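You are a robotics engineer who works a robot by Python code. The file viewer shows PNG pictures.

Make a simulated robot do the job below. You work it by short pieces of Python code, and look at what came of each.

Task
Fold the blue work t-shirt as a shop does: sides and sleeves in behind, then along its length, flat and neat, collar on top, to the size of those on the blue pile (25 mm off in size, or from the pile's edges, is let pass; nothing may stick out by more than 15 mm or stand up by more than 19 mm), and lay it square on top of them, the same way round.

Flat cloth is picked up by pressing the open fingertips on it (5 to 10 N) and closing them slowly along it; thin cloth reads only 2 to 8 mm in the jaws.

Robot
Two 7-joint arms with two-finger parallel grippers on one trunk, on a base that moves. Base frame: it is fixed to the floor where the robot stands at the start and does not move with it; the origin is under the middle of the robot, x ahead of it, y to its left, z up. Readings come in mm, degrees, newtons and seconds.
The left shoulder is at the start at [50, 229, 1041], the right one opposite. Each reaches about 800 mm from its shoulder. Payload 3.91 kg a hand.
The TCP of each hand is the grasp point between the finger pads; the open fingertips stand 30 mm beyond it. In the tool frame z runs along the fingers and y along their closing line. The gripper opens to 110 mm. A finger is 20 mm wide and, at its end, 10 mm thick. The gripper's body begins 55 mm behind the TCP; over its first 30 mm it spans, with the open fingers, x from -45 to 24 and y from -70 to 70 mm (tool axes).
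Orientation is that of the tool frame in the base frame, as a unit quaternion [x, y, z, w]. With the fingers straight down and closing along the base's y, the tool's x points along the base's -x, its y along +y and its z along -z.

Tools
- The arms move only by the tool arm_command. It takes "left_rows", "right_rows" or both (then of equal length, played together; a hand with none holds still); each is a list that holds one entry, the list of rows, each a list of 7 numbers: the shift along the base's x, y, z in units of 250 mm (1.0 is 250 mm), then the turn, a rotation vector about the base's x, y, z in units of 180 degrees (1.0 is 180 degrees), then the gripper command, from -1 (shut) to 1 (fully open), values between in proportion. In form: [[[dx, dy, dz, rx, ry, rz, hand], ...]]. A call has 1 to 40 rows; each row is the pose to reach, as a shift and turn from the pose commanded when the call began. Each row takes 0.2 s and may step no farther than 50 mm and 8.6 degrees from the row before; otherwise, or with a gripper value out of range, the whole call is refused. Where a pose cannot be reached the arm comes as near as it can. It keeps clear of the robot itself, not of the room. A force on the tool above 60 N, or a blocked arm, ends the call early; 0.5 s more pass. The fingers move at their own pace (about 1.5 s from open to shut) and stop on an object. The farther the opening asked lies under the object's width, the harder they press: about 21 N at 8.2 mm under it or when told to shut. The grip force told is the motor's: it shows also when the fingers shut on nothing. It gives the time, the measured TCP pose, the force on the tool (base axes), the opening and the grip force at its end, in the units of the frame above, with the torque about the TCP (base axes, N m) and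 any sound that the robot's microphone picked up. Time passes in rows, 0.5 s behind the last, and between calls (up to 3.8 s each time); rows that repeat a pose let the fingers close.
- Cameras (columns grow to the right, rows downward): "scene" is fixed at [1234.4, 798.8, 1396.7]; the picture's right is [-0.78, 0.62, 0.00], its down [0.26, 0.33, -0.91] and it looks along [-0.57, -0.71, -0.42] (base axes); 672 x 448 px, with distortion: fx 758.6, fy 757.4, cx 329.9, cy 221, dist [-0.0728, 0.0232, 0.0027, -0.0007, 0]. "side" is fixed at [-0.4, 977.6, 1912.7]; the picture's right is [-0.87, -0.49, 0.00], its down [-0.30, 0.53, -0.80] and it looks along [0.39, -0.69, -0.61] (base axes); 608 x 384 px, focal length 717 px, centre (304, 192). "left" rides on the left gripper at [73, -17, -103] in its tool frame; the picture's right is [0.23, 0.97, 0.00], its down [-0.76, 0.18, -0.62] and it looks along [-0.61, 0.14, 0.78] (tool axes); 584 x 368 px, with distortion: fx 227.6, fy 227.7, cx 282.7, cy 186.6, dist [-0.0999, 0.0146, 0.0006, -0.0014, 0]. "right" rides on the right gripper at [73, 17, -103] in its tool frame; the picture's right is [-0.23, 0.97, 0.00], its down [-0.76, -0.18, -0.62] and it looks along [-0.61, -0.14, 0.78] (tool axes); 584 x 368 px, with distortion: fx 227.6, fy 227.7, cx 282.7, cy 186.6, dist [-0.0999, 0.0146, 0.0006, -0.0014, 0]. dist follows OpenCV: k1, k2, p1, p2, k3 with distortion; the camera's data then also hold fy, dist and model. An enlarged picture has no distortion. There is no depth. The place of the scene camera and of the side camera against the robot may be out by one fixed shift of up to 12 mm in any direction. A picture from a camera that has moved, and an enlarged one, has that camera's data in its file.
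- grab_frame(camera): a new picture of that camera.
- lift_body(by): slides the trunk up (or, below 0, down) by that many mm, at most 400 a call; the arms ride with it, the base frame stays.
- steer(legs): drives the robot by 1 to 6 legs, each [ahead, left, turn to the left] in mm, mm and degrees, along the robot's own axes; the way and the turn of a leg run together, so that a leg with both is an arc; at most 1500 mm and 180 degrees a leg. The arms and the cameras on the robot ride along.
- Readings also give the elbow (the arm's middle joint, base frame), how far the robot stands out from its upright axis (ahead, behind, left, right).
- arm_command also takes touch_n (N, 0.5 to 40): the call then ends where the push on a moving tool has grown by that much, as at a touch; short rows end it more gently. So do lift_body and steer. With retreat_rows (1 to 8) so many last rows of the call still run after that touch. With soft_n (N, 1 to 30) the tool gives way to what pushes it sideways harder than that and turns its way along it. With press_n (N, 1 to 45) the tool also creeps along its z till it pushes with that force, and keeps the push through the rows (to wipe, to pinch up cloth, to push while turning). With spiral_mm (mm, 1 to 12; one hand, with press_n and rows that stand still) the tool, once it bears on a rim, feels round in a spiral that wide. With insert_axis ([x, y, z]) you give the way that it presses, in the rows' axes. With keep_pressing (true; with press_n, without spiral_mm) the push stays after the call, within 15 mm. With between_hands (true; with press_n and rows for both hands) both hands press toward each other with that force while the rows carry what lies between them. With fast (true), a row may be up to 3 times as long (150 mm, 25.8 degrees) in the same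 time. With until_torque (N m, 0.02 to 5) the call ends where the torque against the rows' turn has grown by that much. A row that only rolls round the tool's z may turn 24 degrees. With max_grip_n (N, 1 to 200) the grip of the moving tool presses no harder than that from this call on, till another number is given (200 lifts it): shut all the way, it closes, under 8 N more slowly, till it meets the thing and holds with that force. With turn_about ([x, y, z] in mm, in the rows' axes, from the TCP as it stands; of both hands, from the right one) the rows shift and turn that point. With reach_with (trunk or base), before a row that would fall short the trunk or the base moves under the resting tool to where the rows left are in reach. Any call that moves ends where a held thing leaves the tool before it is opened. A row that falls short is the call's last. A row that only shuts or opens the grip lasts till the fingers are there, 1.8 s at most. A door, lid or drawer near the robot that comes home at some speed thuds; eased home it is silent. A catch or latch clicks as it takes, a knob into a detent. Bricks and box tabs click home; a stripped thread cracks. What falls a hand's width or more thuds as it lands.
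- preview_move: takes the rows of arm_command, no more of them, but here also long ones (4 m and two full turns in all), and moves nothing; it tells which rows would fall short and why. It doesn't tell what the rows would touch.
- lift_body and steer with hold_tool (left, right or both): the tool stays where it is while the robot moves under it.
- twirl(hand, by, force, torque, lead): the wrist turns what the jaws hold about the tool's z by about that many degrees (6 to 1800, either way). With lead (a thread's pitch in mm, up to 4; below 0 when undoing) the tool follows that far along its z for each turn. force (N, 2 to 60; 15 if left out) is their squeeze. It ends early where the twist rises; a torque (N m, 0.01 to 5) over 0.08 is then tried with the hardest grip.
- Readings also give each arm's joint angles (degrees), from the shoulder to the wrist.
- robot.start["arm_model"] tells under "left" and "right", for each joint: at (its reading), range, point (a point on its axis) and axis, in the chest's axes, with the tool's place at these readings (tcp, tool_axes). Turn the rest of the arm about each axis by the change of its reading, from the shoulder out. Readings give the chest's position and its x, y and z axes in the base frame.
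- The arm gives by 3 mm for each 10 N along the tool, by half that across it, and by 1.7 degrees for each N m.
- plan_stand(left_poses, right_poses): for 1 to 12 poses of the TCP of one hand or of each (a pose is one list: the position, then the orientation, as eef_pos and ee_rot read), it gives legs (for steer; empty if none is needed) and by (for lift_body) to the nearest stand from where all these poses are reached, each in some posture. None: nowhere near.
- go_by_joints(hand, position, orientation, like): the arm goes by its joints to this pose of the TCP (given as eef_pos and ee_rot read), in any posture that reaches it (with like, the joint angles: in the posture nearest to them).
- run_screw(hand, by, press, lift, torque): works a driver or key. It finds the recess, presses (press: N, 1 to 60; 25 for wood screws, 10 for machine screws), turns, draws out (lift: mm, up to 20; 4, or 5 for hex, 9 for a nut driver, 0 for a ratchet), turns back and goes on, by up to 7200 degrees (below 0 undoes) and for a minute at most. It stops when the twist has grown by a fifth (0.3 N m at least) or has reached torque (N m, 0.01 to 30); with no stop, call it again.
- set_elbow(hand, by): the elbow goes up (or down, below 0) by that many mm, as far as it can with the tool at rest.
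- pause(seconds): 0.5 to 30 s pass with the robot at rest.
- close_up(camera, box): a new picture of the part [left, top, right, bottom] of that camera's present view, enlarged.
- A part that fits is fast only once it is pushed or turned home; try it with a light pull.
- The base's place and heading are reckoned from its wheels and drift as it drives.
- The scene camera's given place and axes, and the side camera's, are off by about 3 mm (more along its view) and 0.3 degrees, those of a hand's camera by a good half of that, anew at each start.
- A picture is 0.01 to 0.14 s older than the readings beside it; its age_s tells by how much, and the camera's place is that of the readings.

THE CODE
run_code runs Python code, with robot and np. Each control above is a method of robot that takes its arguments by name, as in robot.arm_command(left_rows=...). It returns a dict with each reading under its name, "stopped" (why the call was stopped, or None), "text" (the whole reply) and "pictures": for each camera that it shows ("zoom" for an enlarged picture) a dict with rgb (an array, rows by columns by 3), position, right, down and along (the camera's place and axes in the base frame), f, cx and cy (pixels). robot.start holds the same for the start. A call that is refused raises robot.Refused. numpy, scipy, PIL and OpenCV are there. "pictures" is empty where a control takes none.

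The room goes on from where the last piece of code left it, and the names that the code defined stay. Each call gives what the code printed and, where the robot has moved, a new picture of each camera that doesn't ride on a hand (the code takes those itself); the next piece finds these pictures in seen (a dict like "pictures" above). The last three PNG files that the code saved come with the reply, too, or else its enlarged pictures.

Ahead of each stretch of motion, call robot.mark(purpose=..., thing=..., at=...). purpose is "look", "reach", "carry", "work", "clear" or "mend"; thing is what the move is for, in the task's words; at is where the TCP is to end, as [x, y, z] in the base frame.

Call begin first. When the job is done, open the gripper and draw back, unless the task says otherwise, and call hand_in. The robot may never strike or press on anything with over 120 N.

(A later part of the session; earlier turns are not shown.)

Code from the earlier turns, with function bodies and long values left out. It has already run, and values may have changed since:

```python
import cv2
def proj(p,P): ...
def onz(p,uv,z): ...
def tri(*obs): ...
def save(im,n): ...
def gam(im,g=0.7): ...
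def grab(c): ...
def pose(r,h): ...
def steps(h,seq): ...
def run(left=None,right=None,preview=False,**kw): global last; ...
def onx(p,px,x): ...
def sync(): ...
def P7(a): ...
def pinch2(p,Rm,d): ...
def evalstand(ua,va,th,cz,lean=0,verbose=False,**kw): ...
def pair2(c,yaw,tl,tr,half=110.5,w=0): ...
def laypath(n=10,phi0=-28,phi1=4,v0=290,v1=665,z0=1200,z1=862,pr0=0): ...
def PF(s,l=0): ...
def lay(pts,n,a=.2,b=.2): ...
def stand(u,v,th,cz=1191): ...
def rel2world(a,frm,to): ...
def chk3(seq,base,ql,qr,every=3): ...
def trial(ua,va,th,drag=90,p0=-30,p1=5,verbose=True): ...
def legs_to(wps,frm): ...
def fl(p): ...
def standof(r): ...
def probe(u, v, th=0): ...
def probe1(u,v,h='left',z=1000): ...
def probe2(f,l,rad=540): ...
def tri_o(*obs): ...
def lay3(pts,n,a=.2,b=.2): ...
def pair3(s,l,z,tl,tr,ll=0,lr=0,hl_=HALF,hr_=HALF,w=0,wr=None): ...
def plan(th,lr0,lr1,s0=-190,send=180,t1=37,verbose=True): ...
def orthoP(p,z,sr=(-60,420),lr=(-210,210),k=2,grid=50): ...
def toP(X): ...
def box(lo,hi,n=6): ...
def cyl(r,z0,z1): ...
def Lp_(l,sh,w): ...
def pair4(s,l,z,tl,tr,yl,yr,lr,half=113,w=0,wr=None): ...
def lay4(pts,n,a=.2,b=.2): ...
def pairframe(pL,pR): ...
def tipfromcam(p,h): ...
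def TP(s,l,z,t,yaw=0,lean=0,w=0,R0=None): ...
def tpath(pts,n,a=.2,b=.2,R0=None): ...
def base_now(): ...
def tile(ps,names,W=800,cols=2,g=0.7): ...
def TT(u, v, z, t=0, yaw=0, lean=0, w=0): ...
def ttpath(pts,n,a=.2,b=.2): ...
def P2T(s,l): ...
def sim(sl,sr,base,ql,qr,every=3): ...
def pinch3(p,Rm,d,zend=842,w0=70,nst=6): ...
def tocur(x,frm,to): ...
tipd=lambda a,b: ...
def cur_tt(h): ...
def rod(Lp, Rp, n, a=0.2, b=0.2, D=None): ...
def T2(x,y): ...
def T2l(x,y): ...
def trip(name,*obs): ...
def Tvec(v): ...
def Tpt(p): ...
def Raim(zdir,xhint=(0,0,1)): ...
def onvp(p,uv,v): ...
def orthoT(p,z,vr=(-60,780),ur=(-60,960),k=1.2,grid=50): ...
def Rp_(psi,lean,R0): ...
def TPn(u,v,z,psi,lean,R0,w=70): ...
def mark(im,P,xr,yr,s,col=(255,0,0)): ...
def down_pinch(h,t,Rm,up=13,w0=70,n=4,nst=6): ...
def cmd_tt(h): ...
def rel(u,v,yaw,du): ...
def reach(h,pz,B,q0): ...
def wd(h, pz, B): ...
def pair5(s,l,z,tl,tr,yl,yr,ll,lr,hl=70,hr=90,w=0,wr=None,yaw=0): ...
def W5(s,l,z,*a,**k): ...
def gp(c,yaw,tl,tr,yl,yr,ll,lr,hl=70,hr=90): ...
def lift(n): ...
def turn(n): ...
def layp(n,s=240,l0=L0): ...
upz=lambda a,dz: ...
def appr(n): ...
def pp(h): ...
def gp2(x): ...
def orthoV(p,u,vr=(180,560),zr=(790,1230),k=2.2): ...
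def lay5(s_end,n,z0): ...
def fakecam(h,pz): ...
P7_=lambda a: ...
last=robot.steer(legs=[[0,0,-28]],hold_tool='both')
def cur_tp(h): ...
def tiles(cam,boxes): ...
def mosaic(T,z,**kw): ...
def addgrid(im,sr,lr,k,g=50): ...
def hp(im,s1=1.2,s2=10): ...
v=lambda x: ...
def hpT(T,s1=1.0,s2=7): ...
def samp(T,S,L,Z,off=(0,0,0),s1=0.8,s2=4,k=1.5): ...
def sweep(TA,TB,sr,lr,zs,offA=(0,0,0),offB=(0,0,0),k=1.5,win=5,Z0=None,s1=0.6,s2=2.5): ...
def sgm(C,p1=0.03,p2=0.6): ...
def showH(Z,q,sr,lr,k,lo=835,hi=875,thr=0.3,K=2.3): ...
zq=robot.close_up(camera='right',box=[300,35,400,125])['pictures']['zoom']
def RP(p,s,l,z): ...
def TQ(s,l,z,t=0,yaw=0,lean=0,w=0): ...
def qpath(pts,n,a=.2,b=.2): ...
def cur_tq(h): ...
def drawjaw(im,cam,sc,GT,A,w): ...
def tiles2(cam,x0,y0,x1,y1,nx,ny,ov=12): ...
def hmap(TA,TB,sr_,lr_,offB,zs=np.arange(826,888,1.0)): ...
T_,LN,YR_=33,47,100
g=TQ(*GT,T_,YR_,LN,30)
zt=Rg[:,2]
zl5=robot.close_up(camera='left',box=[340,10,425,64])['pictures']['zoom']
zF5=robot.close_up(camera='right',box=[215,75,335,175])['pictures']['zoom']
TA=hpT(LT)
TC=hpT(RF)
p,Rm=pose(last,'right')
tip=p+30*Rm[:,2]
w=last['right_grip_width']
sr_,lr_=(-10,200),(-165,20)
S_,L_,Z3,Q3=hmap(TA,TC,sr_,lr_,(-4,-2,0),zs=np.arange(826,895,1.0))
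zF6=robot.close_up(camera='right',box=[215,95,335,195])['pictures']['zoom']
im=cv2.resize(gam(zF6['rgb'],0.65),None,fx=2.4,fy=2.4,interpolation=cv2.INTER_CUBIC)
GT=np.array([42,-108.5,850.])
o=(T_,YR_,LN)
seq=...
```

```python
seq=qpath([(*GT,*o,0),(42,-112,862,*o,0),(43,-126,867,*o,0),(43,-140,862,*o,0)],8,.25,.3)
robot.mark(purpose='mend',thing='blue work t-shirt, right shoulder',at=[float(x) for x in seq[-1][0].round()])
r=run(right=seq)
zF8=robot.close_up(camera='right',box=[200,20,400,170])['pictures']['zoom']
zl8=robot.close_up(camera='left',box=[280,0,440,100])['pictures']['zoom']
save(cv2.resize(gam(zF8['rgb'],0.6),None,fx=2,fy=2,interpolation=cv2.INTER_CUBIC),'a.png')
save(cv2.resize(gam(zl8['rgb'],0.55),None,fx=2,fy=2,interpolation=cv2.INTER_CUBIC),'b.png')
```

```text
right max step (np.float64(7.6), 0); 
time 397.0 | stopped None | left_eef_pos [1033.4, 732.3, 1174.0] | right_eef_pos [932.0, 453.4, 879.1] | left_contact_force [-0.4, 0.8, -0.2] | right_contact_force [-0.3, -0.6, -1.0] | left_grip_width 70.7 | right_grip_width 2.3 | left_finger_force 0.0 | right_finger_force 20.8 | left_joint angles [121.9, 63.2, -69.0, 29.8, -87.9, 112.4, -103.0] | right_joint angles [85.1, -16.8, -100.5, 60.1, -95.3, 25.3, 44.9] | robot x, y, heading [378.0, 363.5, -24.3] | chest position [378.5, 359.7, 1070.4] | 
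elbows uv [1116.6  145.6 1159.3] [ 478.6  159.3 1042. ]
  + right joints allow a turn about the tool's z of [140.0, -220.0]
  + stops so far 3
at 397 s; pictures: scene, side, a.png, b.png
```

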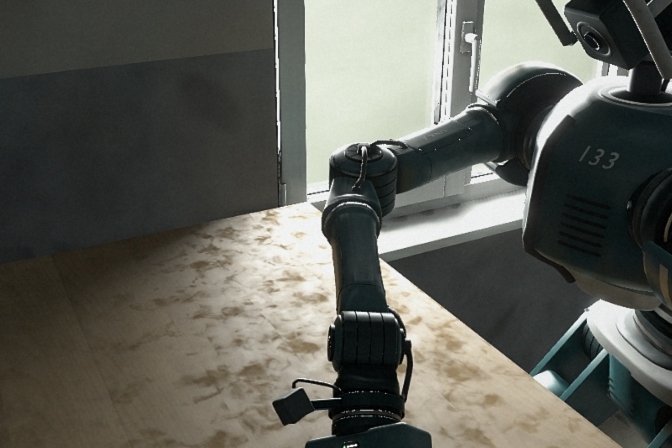

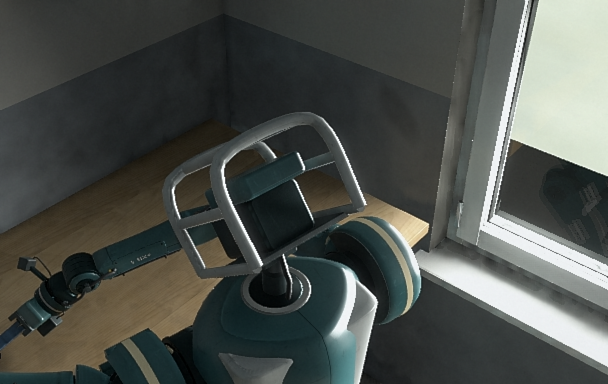

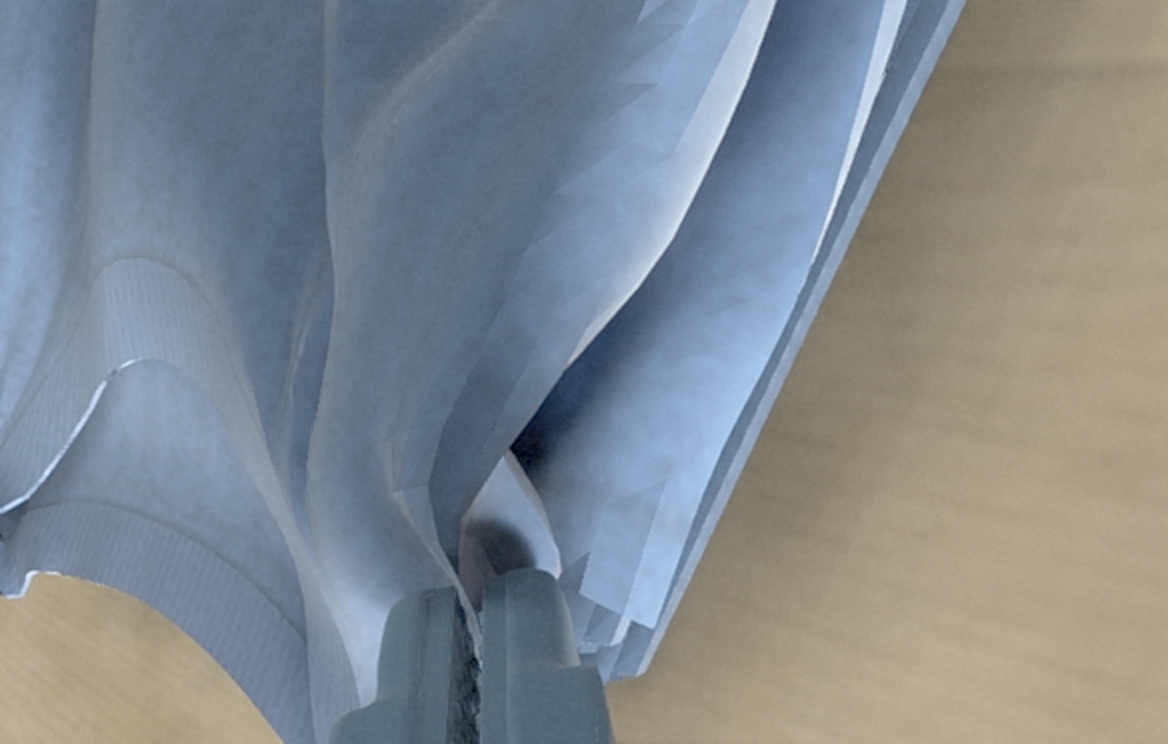

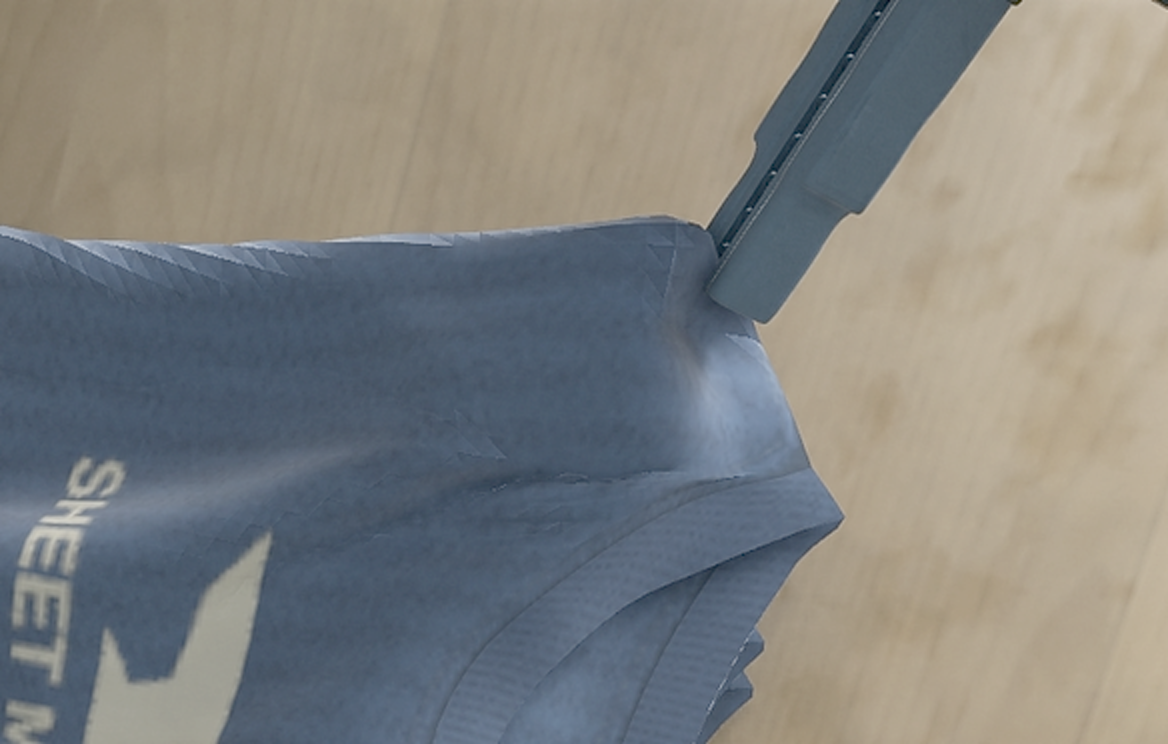

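```python
P0_=np.array([43,-138,851.])
seq=[TQ(43,-140,858,*o,0),TQ(43,-139,854,*o,0),TQ(*P0_,*o,0),TQ(*P0_,*o,14),TQ(*P0_,*o,18)]
seq+=qpath([(*P0_,*o,18),(*(P0_-40*zt),T_,YR_-5,LN-1,26),(25,-215,975,28,55,36,52),(50,-225,1085,24.7,7.4,25.4,70)],20,.2,.2)
if 'every row' in run(right=seq,preview=True) and steps('right',seq)[1]<8.6:
    robot.mark(purpose='clear',thing='blue work t-shirt',at=[float(x) for x in seq[-1][0].round()])
    r=run(right=seq)
    zr=robot.close_up(camera='right',box=[160,10,400,165])['pictures']['zoom']
    zl=robot.close_up(camera='left',box=[200,10,460,180])['pictures']['zoom']
    save(cv2.resize(gam(zr['rgb'],0.6),None,fx=2.2,fy=2.2,interpolation=cv2.INTER_CUBIC),'a.png')
    LT=tiles2('left',215,10,410,190,2,3); RT=tiles2('right',175,20,385,175,2,3)
    TA=hpT(LT); TB=hpT(RT)
    kw=dict(sr=(-40,390),lr=(-190,190),k=2.0)
    save(np.concatenate([addgrid(gam(mosaic(LT,855,**kw),0.55),**kw),addgrid(gam(mosaic(RT,855,**kw),0.65),**kw)],1),'b.png')
    sr_,lr_=(-10,370),(-170,160)
    S_,L_,Z2,Q=hmap(TA,TB,sr_,lr_,(-1.2,-3,0))
    save(showH(Z2,Q,sr_,lr_,1.5,lo=840,hi=880,K=2.8),'c.png')
    m=Q>0.45; print(np.percentile(Z2[m],[5,25,50,75,90,95,99,99.8]))
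```

```text
right max step (np.float64(17.9), np.float64(7.8)); every row is in reach
right max step (np.float64(17.9), np.float64(7.8)); 
time 402.8 | stopped None | left_eef_pos [1033.4, 732.1, 1174.0] | right_eef_pos [921.3, 378.7, 1110.1] | left_contact_force [-0.7, 0.8, -0.4] | right_contact_force [-0.4, -0.7, -0.8] | left_grip_width 70.7 | right_grip_width 70.5 | left_finger_force 0.1 | right_finger_force 0.0 | left_joint angles [121.3, 63.7, -68.9, 30.8, -87.5, 112.1, -102.6] | right_joint angles [112.9, -16.8, -83.1, 49.9, -78.8, 69.6, 136.0] | robot x, y, heading [378.0, 363.5, -24.3] | chest position [378.5, 360.0, 1072.6] | 
elbows uv [1118.5  144.4 1159. ] [ 483.5  137.3 1188. ]
  + right joints allow a turn about the tool's z of [40.0, -300.0]
  + stops so far 3
[836.6 850.9 856.7 863.3 867.4 869.7 877.7 883.8]
at 403 s; pictures: scene, side, a.png, b.png, c.png
```

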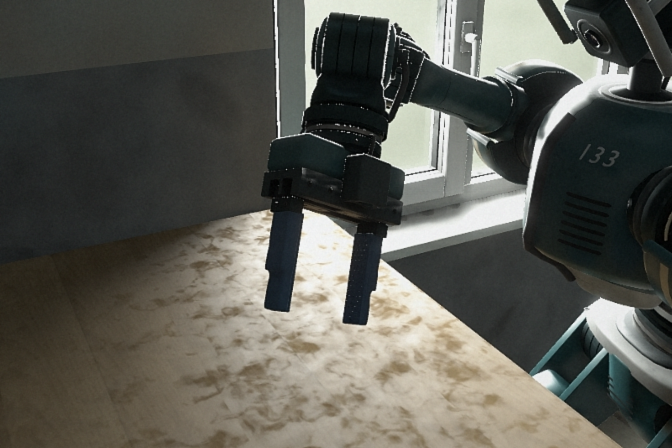

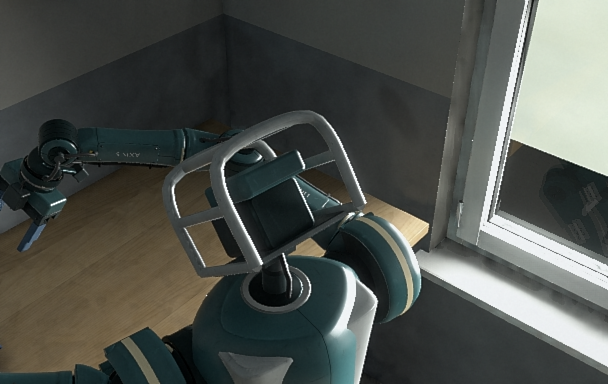

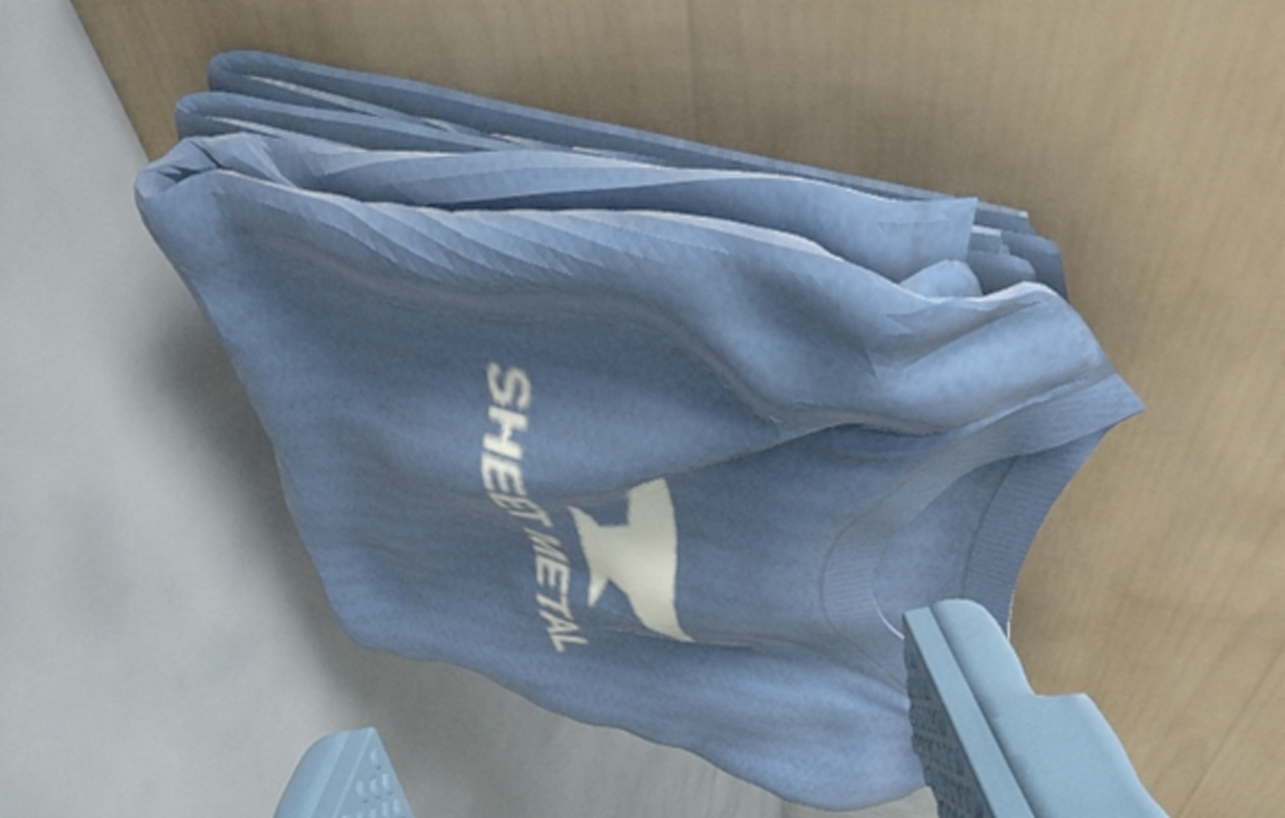

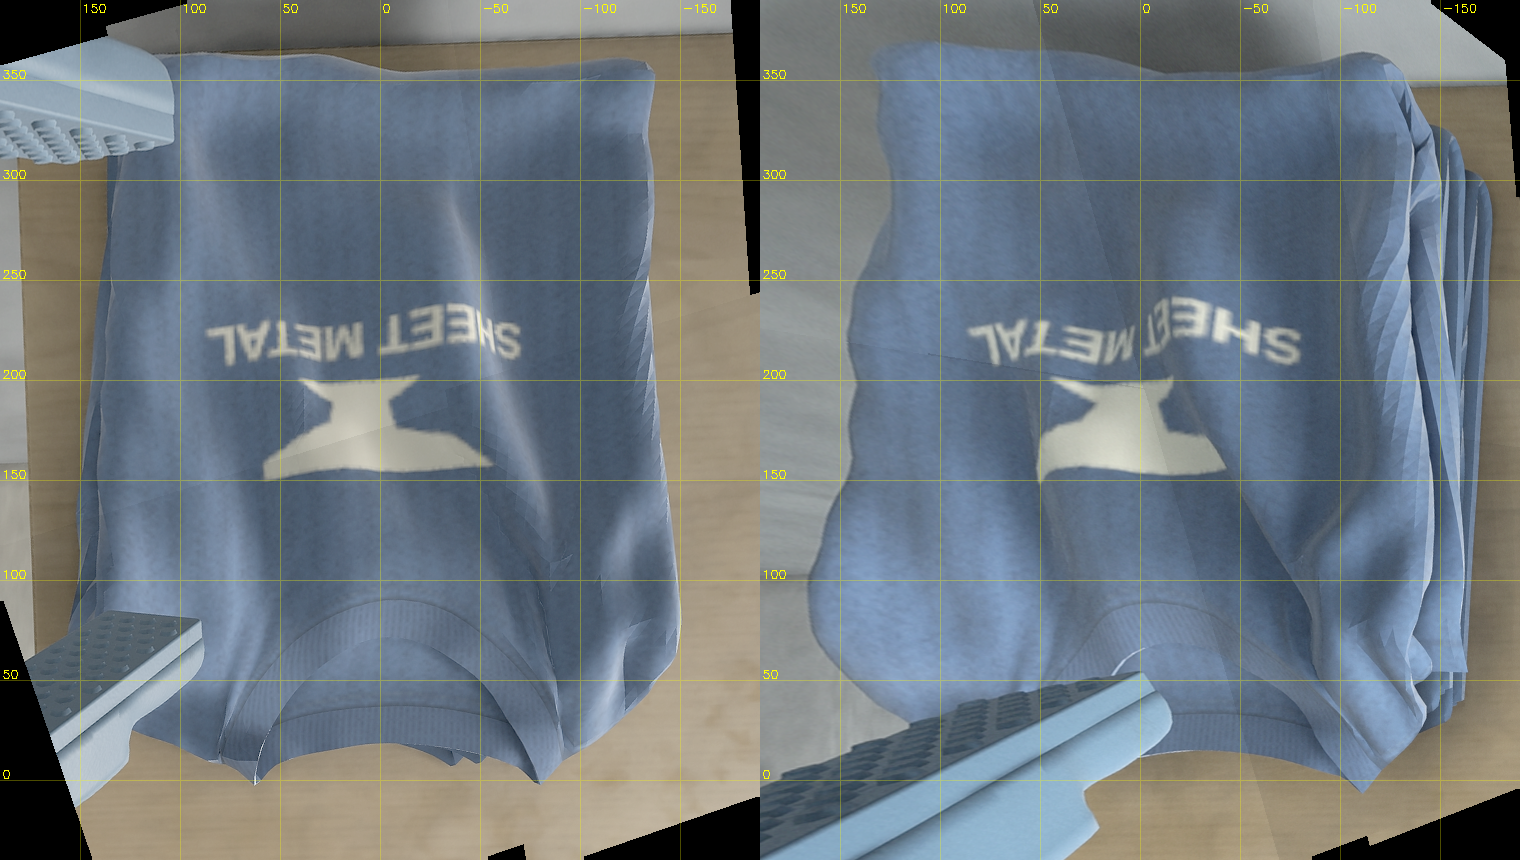

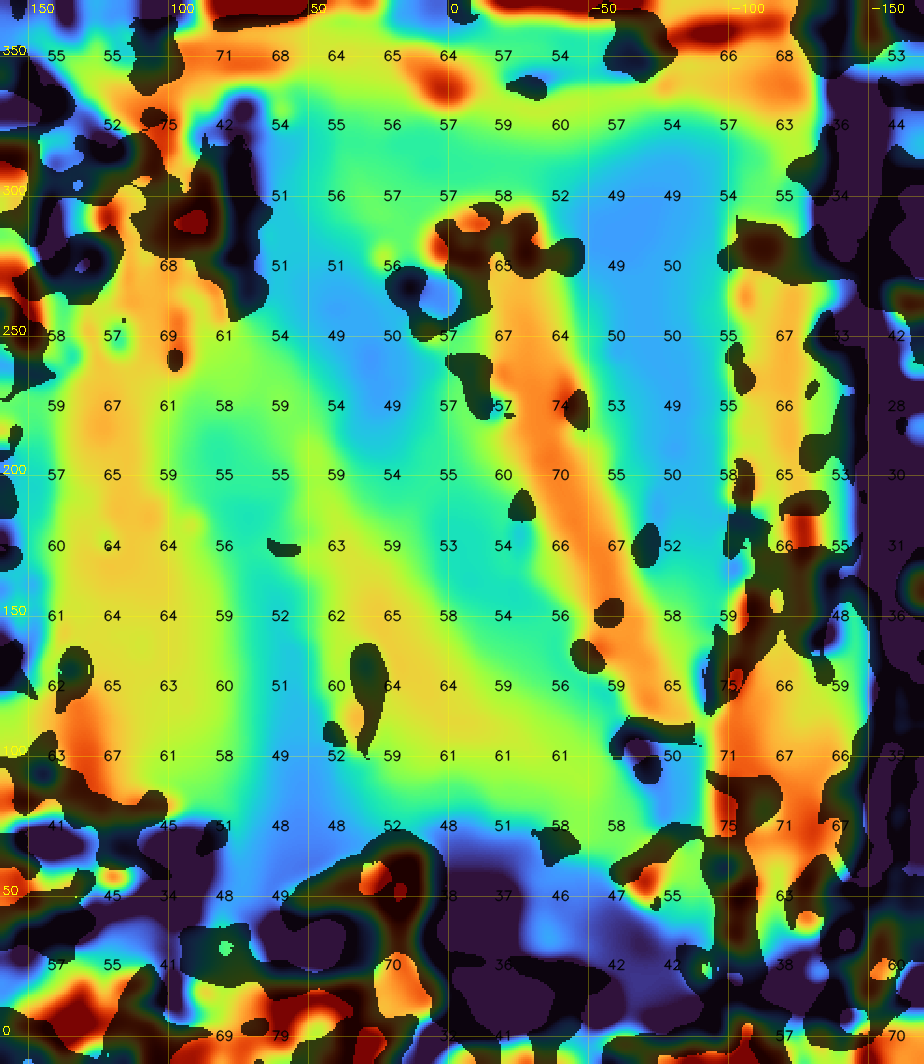

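```python
zq3=robot.close_up(camera='right',box=[300,35,390,110])['pictures']['zoom']
save(cv2.resize(gam(zq3['rgb'],0.7),None,fx=2.4,fy=2.4,interpolation=cv2.INTER_CUBIC),'a.png')
zs3=robot.close_up(camera='side',box=[0,320,100,384])['pictures']['zoom']
save(cv2.resize(gam(zs3['rgb'][:,:160],0.6),None,fx=2.4,fy=2.4,interpolation=cv2.INTER_CUBIC),'b.png')
o_=tri((zl5,np.array((645+73,420-31))/2.4),(zF5,np.array((690,638))/2.4)); print('hem tip after stroke (hand frame)',toP(o_[0]),o_[1])
for nm,a in[('pile top corner',(645,775)),('pile hem layer',(748,692)),('pile low hem',(815,740))]:
    print(nm,[toP(onz(zF5,np.array(a)/2.4,z)).round() for z in(802,810,818,826)])
print(toP(zq3['position']))
```

```text
hem tip after stroke (hand frame) [  54.  -148.9  848.8] [array([-3.8,  0. ]), array([-1.3,  4.5])]
pile top corner [array([  31., -105.,  802.]), array([  32., -113.,  810.]), array([  34., -120.,  818.]), array([  36., -128.,  826.])]
pile hem layer [array([  46., -117.,  802.]), array([  47., -124.,  810.]), array([  48., -131.,  818.]), array([  50., -138.,  826.])]
pile low hem [array([  44., -130.,  802.]), array([  46., -136.,  810.]), array([  47., -143.,  818.]), array([  48., -149.,  826.])]
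[   7.6 -348.3 1162.6]
at 403 s; pictures: a.png, b.png
```

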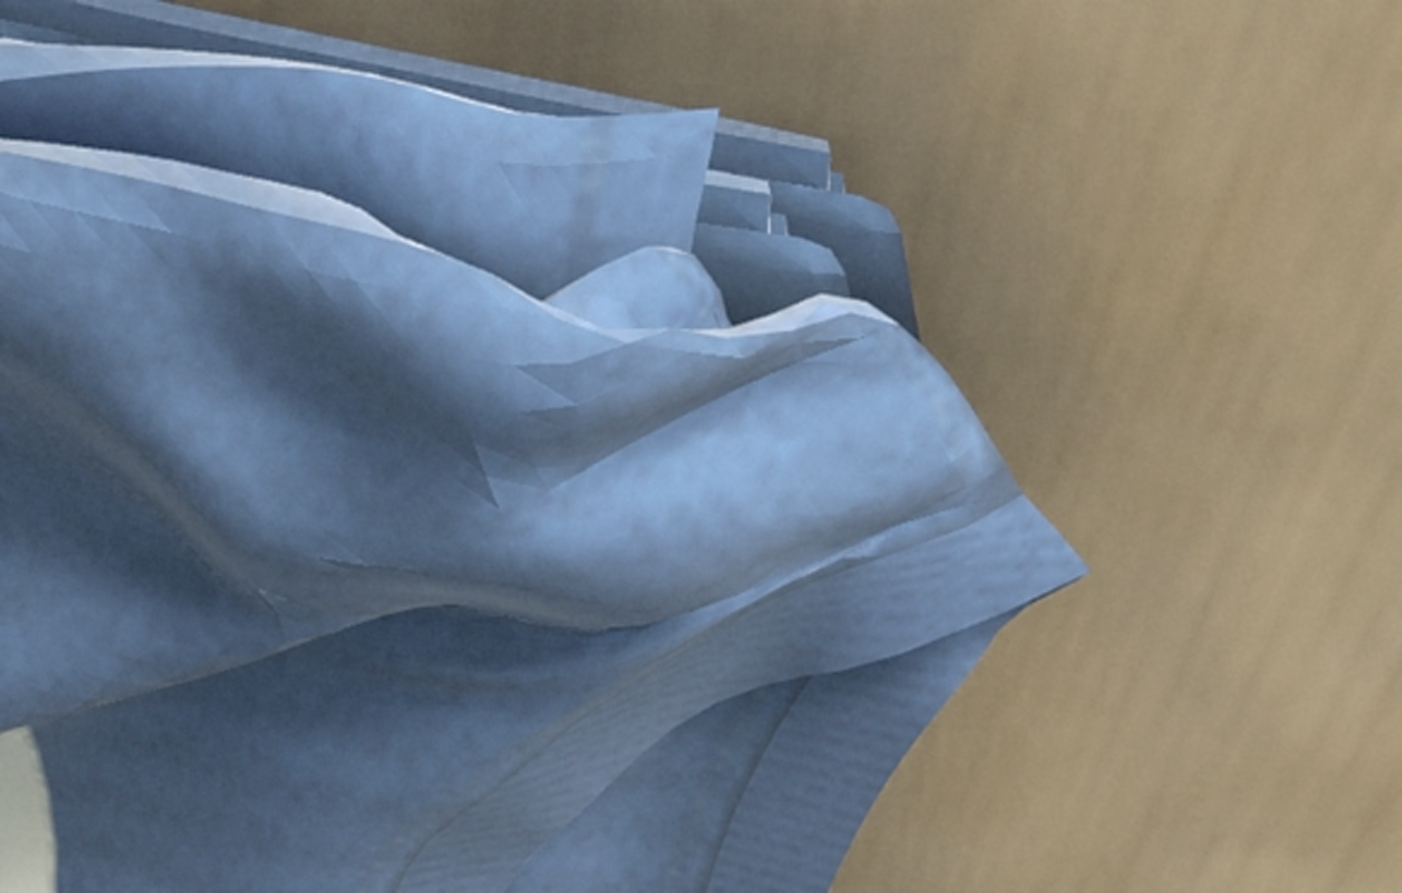

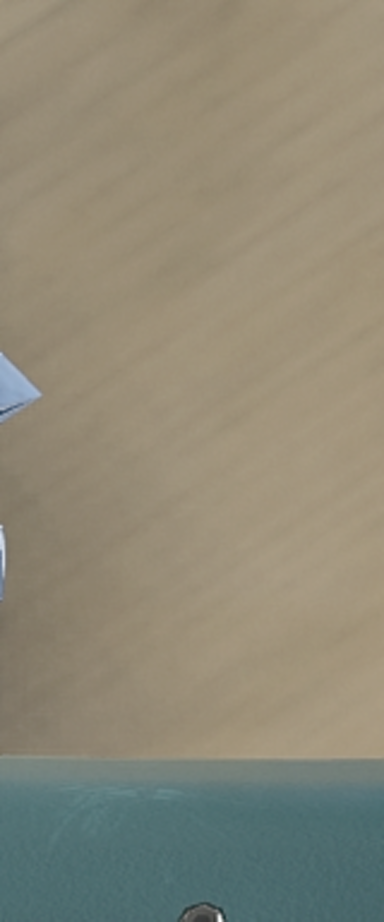

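```python
o_=tri((zq3,np.array((717,110))/2.4),(zs3,np.array((41,395))/2.4)); print('hem tip',toP(o_[0]),o_[1])
print('pile top corner',toP(onz(zq3,np.array((845,275))/2.4,824.4)),'pile hem layer',toP(onz(zq3,np.array((769,182))/2.4,818)),'low',toP(onz(zq3,np.array((828,142))/2.4,801)))
print('before: hem tip z836.7',toP(onz(zq,np.array((683,55))/2.4,836.7)),'corner',toP(onz(zq,np.array((815,168))/2.4,824.4)),'hem layer',toP(onz(zq,np.array((746,103))/2.4,818)),'low',toP(onz(zq,np.array((803,97))/2.4,801)))
print('now on ray',[toP(onz(zq3,np.array((717,110))/2.4,z)).round(1) for z in(832,837,842,847)])
for a in[(0,40),(150,48),(300,63),(420,88),(530,116)]: print(a,[toP(onz(zq3,np.array(a)/2.4,z)).round() for z in(835,842)])
for a in[(0,0),(150,2),(400,52),(620,97)]: print('pile low',a,toP(onz(zq3,np.array(a)/2.4,802)).round())
```

```text
hem tip [  59.1 -147.3  831.2] [array([-6.2,  5.8]), array([7.2, 2.2])]
pile top corner [  36.9 -125.9  824.4] pile hem layer [  50.6 -132.9  818. ] low [  45.6 -129.1  801. ]
before: hem tip z836.7 [  57.2 -174.1  836.7] corner [  36.  -153.9  824.4] hem layer [  49.3 -158.4  818. ] low [  42.6 -151.1  801. ]
now on ray [array([  57.4, -149.8,  832. ]), array([  56.6, -152.8,  837. ]), array([  55.9, -155.8,  842. ]), array([  55.1, -158.8,  847. ])]
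(0, 40) [array([ 159., -147.,  835.]), array([ 156., -151.,  842.])]
(150, 48) [array([ 136., -149.,  835.]), array([ 133., -153.,  842.])]
(300, 63) [array([ 114., -150.,  835.]), array([ 112., -154.,  842.])]
(420, 88) [array([  97., -149.,  835.]), array([  95., -153.,  842.])]
(530, 116) [array([  82., -147.,  835.]), array([  80., -152.,  842.])]
pile low (0, 0) [ 174. -133.  802.]
pile low (150, 2) [ 149. -135.  802.]
pile low (400, 52) [ 109. -133.  802.]
pile low (620, 97) [  76. -132.  802.]
at 403 s; pictures: none, as the robot has not moved
```

```python
sync(); cl=cur_tp('left'); print(np.round(cl,1))
LK=(140,140,1040,24,3,-20,0)
q=fakecam('left',TP(*LK)); print(toP(q['position']),proj(q,np.array([np.r_[PF(s,l),845] for s,l in[(50,158),(150,155),(350,140),(0,-60)]])))
seq=tpath([cl,LK],8,.3,.3)
if 'every row' in run(left=seq,preview=True):
    robot.mark(purpose='reach',thing='blue work t-shirt, left side',at=[float(x) for x in TP(105,98,846,8,3,0)[0].round()])
    r=run(left=seq)
    LT=tiles2('left',195,5,470,215,3,3); LTa=LT; RT=tiles2('right',175,20,385,175,2,3)
    kw=dict(sr=(-40,390),lr=(-90,200),k=2.4)
    save(addgrid(gam(mosaic(LT,840,**kw),0.55),**kw),'a.png')
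    TA=hpT(LT); TB=hpT(RT); sr_,lr_=(-10,375),(-70,170)
    S_,L_,Za,Qa=hmap(TA,TB,sr_,lr_,(-1,-3,0))
    save(showH(Za,Qa,sr_,lr_,1.5,lo=840,hi=880,K=2.8),'c.png')
```

```text
[  81.2  117.7 1150.6   24.8    5.2  -30.9   70. ]
[  95.8  114.5 1183.9] [[381.6 172.5]
 [316.  148.3]
 [207.9 105. ]
 [486.7  17.1]]
left max step (np.float64(22.0), np.float64(1.8)); every row is in reach
left max step (np.float64(22.0), np.float64(1.8)); 
time 404.9 | stopped None | left_eef_pos [1094.5, 736.7, 1065.4] | right_eef_pos [921.4, 378.4, 1110.0] | left_contact_force [-0.2, 0.4, 0.0] | right_contact_force [-0.5, -0.8, -0.9] | left_grip_width 0.0 | right_grip_width 70.5 | left_finger_force 16.3 | right_finger_force 0.0 | left_joint angles [106.4, 62.8, -71.4, 29.0, -88.4, 97.1, -110.8] | right_joint angles [112.9, -16.7, -83.1, 49.9, -78.8, 69.6, 136.0] | robot x, y, heading [378.0, 363.5, -24.3] | chest position [378.4, 360.0, 1072.6] | 
elbows uv [1110.4  165.9 1124. ] [ 483.5  137.3 1188. ]
  + left joints allow a turn about the tool's z of [60.0, -280.0]
  + stops so far 3
at 405 s; pictures: scene, side, a.png, c.png
```

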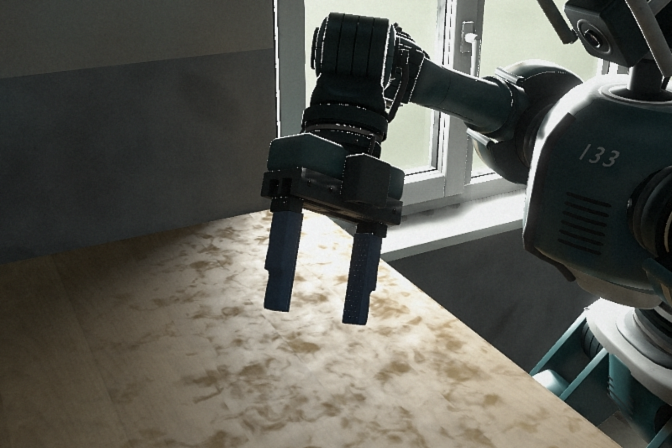

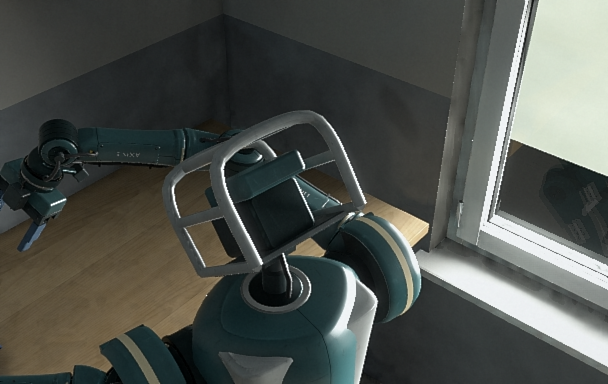

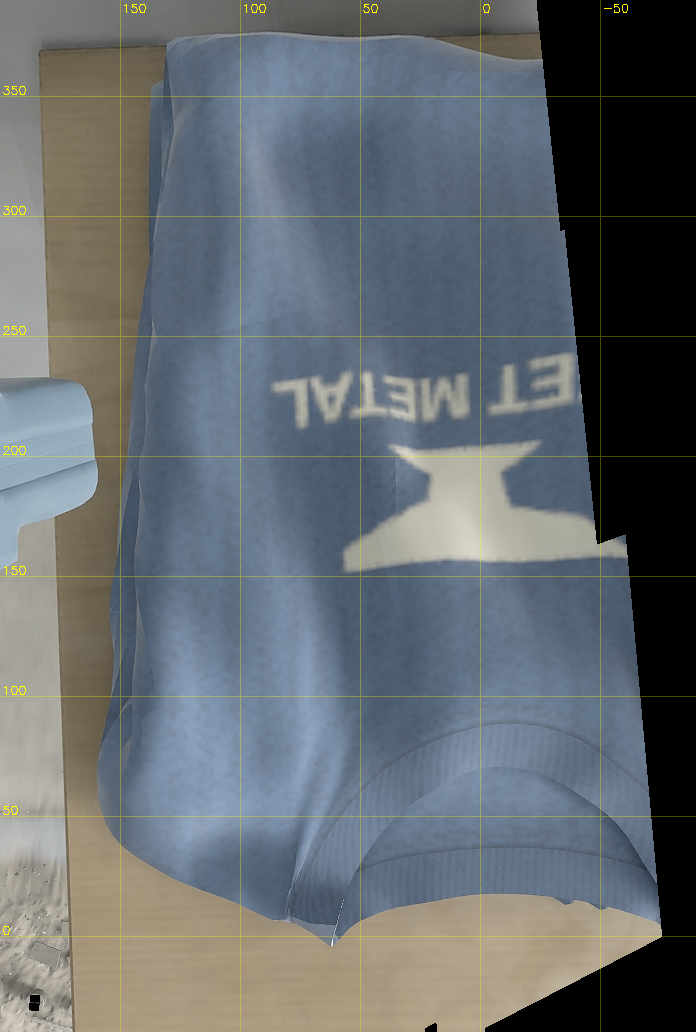

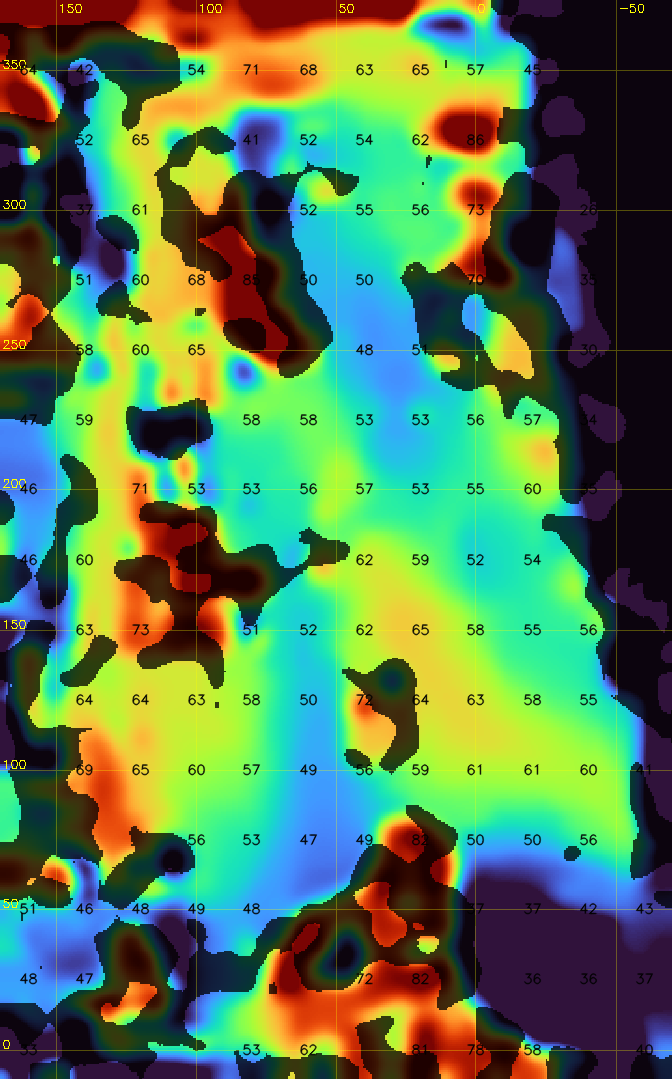

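```python
seq=tpath([cur_tp('left'),(115,108,930,13,2,-7,0),(105,101,872,6,2,0,0),(105,101,851,5,2,0,0)],13,.2,.35)
robot.mark(purpose='mend',thing='blue work t-shirt, left side',at=[float(x) for x in TP(105,87,846,5,2,0)[0].round()])
r=run(left=seq)
zb0=robot.close_up(camera='right',box=[220,90,380,190])['pictures']['zoom']
pl0=grab('left')
a0=TP(105,101,851,5,2,0,0)
seq=[a0]*7+tpath([(105,101,851,5,2,0,0),(105,87,851,5,2,0,0)],6,.25,.25)
r=run(left=seq,press_n=2.5)
print(np.round(cur_tp('left'),1))
zb1=robot.close_up(camera='right',box=[220,90,380,190])['pictures']['zoom']
pl1=grab('left')
save(tile([zb0,zb1,pl0,pl1],['before','slid','before','slid'],W=760,g=0.6),'a.png')
```

```text
left max step (np.float64(20.6), np.float64(4.1)); 
time 407.8 | stopped None | left_eef_pos [1058.8, 694.3, 881.4] | right_eef_pos [921.3, 378.4, 1110.1] | left_contact_force [-0.2, 0.4, 1.1] | right_contact_force [-0.4, -0.6, -0.8] | left_grip_width 0.0 | right_grip_width 70.5 | left_finger_force 16.3 | right_finger_force 0.1 | left_joint angles [83.4, 70.2, -80.4, 61.6, -94.1, 86.8, -85.8] | right_joint angles [112.9, -16.7, -83.1, 49.9, -78.8, 69.6, 136.0] | robot x, y, heading [378.0, 363.5, -24.3] | chest position [378.4, 360.0, 1072.6] | 
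elbows uv [1133.5  144.3 1062. ] [ 483.5  137.3 1188. ]
  + left joints allow a turn about the tool's z of [80.0, -250.0]
  + stops so far 3
left max step (np.float64(3.0), 0); 
time 410.8 | stopped None | left_eef_pos [1055.7, 681.5, 878.2] | right_eef_pos [921.3, 378.5, 1110.1] | left_contact_force [-0.2, 2.2, 2.6] | right_contact_force [-0.4, -0.7, -0.9] | left_grip_width 0.0 | right_grip_width 70.5 | left_finger_force 16.5 | right_finger_force 0.1 | left_joint angles [82.9, 70.1, -80.4, 64.1, -94.4, 86.5, -83.3] | right_joint angles [112.9, -16.7, -83.1, 49.9, -78.8, 69.6, 136.0] | robot x, y, heading [378.0, 363.5, -24.3] | chest position [378.3, 360.0, 1072.6] | 
elbows uv [1133.7  144.3 1061. ] [ 483.5  137.3 1188. ]
  + left joints allow a turn about the tool's z of [90.0, -250.0]
  + stops so far 3
[104.9  87.9 848.3   5.1   1.6   0.3   0. ]
at 411 s; pictures: scene, side, a.png
```

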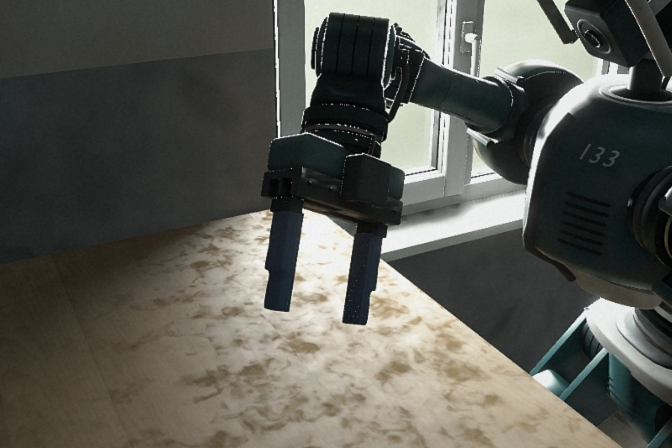

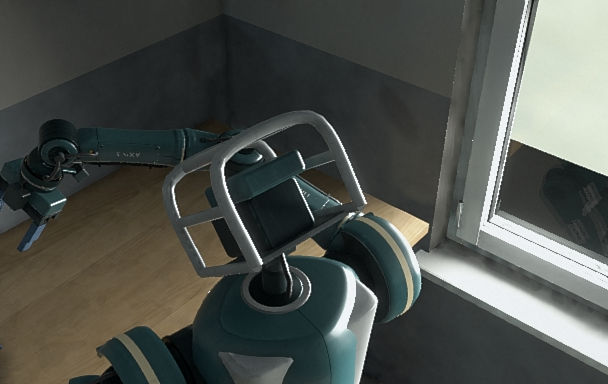

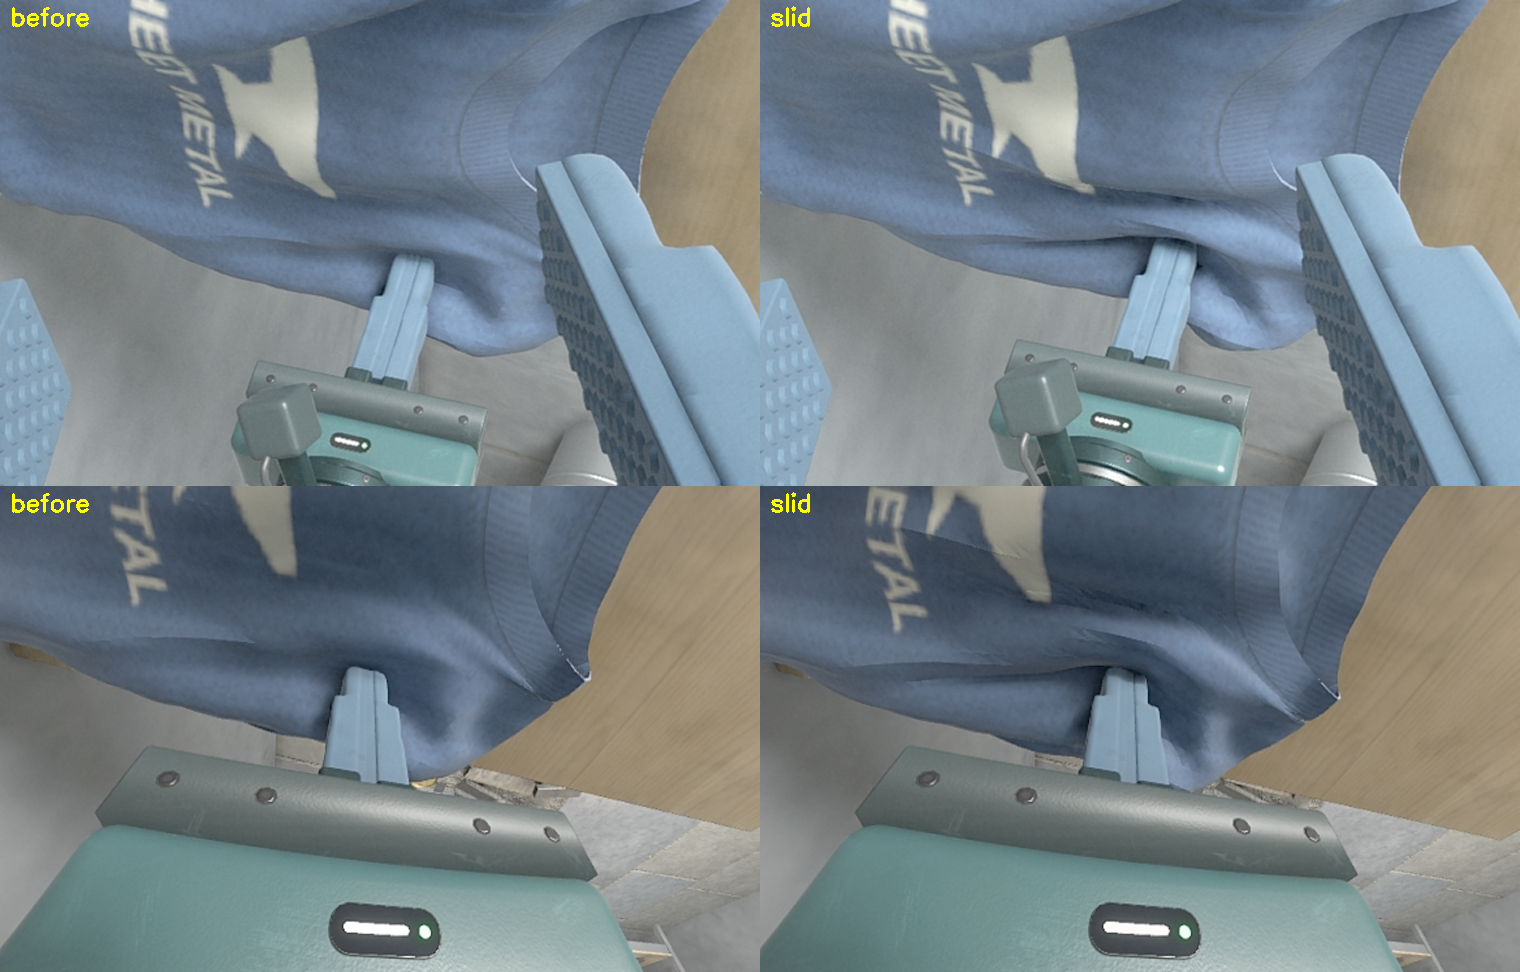

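```python
cl=cur_tp('left')
seq=tpath([cl,(105,89,880,6,2,0,0),(118,108,945,13,2,-8,0),LK],11,.25,.3)
robot.mark(purpose='clear',thing='blue work t-shirt',at=[float(x) for x in seq[-1][0].round()])
r=run(left=seq)
LT=tiles2('left',195,5,470,215,3,3); LTb=LT; RT=tiles2('right',175,20,385,175,2,3)
kw=dict(sr=(-40,390),lr=(-90,200),k=2.4)
save(np.concatenate([addgrid(gam(mosaic(T,840,**kw),0.55),**kw) for T in(LTa,LTb)],1),'a.png')
TA=hpT(LT); TB=hpT(RT); sr_,lr_=(-10,375),(-70,170)
S_,L_,Zb,Qb=hmap(TA,TB,sr_,lr_,(-1,-3,0))
save(showH(Zb,Qb,sr_,lr_,1.5,lo=840,hi=880,K=2.8),'c.png')
zr=robot.close_up(camera='right',box=[160,10,400,175])['pictures']['zoom']
save(cv2.resize(gam(zr['rgb'],0.6),None,fx=2.2,fy=2.2,interpolation=cv2.INTER_CUBIC),'b.png')
```

```text
left max step (np.float64(25.9), np.float64(4.8)); 
time 413.5 | stopped None | left_eef_pos [1095.1, 734.6, 1065.8] | right_eef_pos [921.5, 378.3, 1110.0] | left_contact_force [-0.5, 0.9, -0.6] | right_contact_force [-0.3, -0.5, -1.0] | left_grip_width 0.0 | right_grip_width 70.5 | left_finger_force 16.3 | right_finger_force 0.0 | left_joint angles [105.1, 62.2, -67.3, 28.7, -91.3, 98.0, -110.6] | right_joint angles [112.9, -16.7, -83.1, 49.9, -78.8, 69.6, 136.0] | robot x, y, heading [378.0, 363.5, -24.3] | chest position [378.5, 359.9, 1072.6] | 
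elbows uv [1107.8  168.6 1122. ] [ 483.5  137.3 1188. ]
  + left joints allow a turn about the tool's z of [60.0, -280.0]
  + stops so far 3
at 413 s; pictures: scene, side, a.png, c.png, b.png
```

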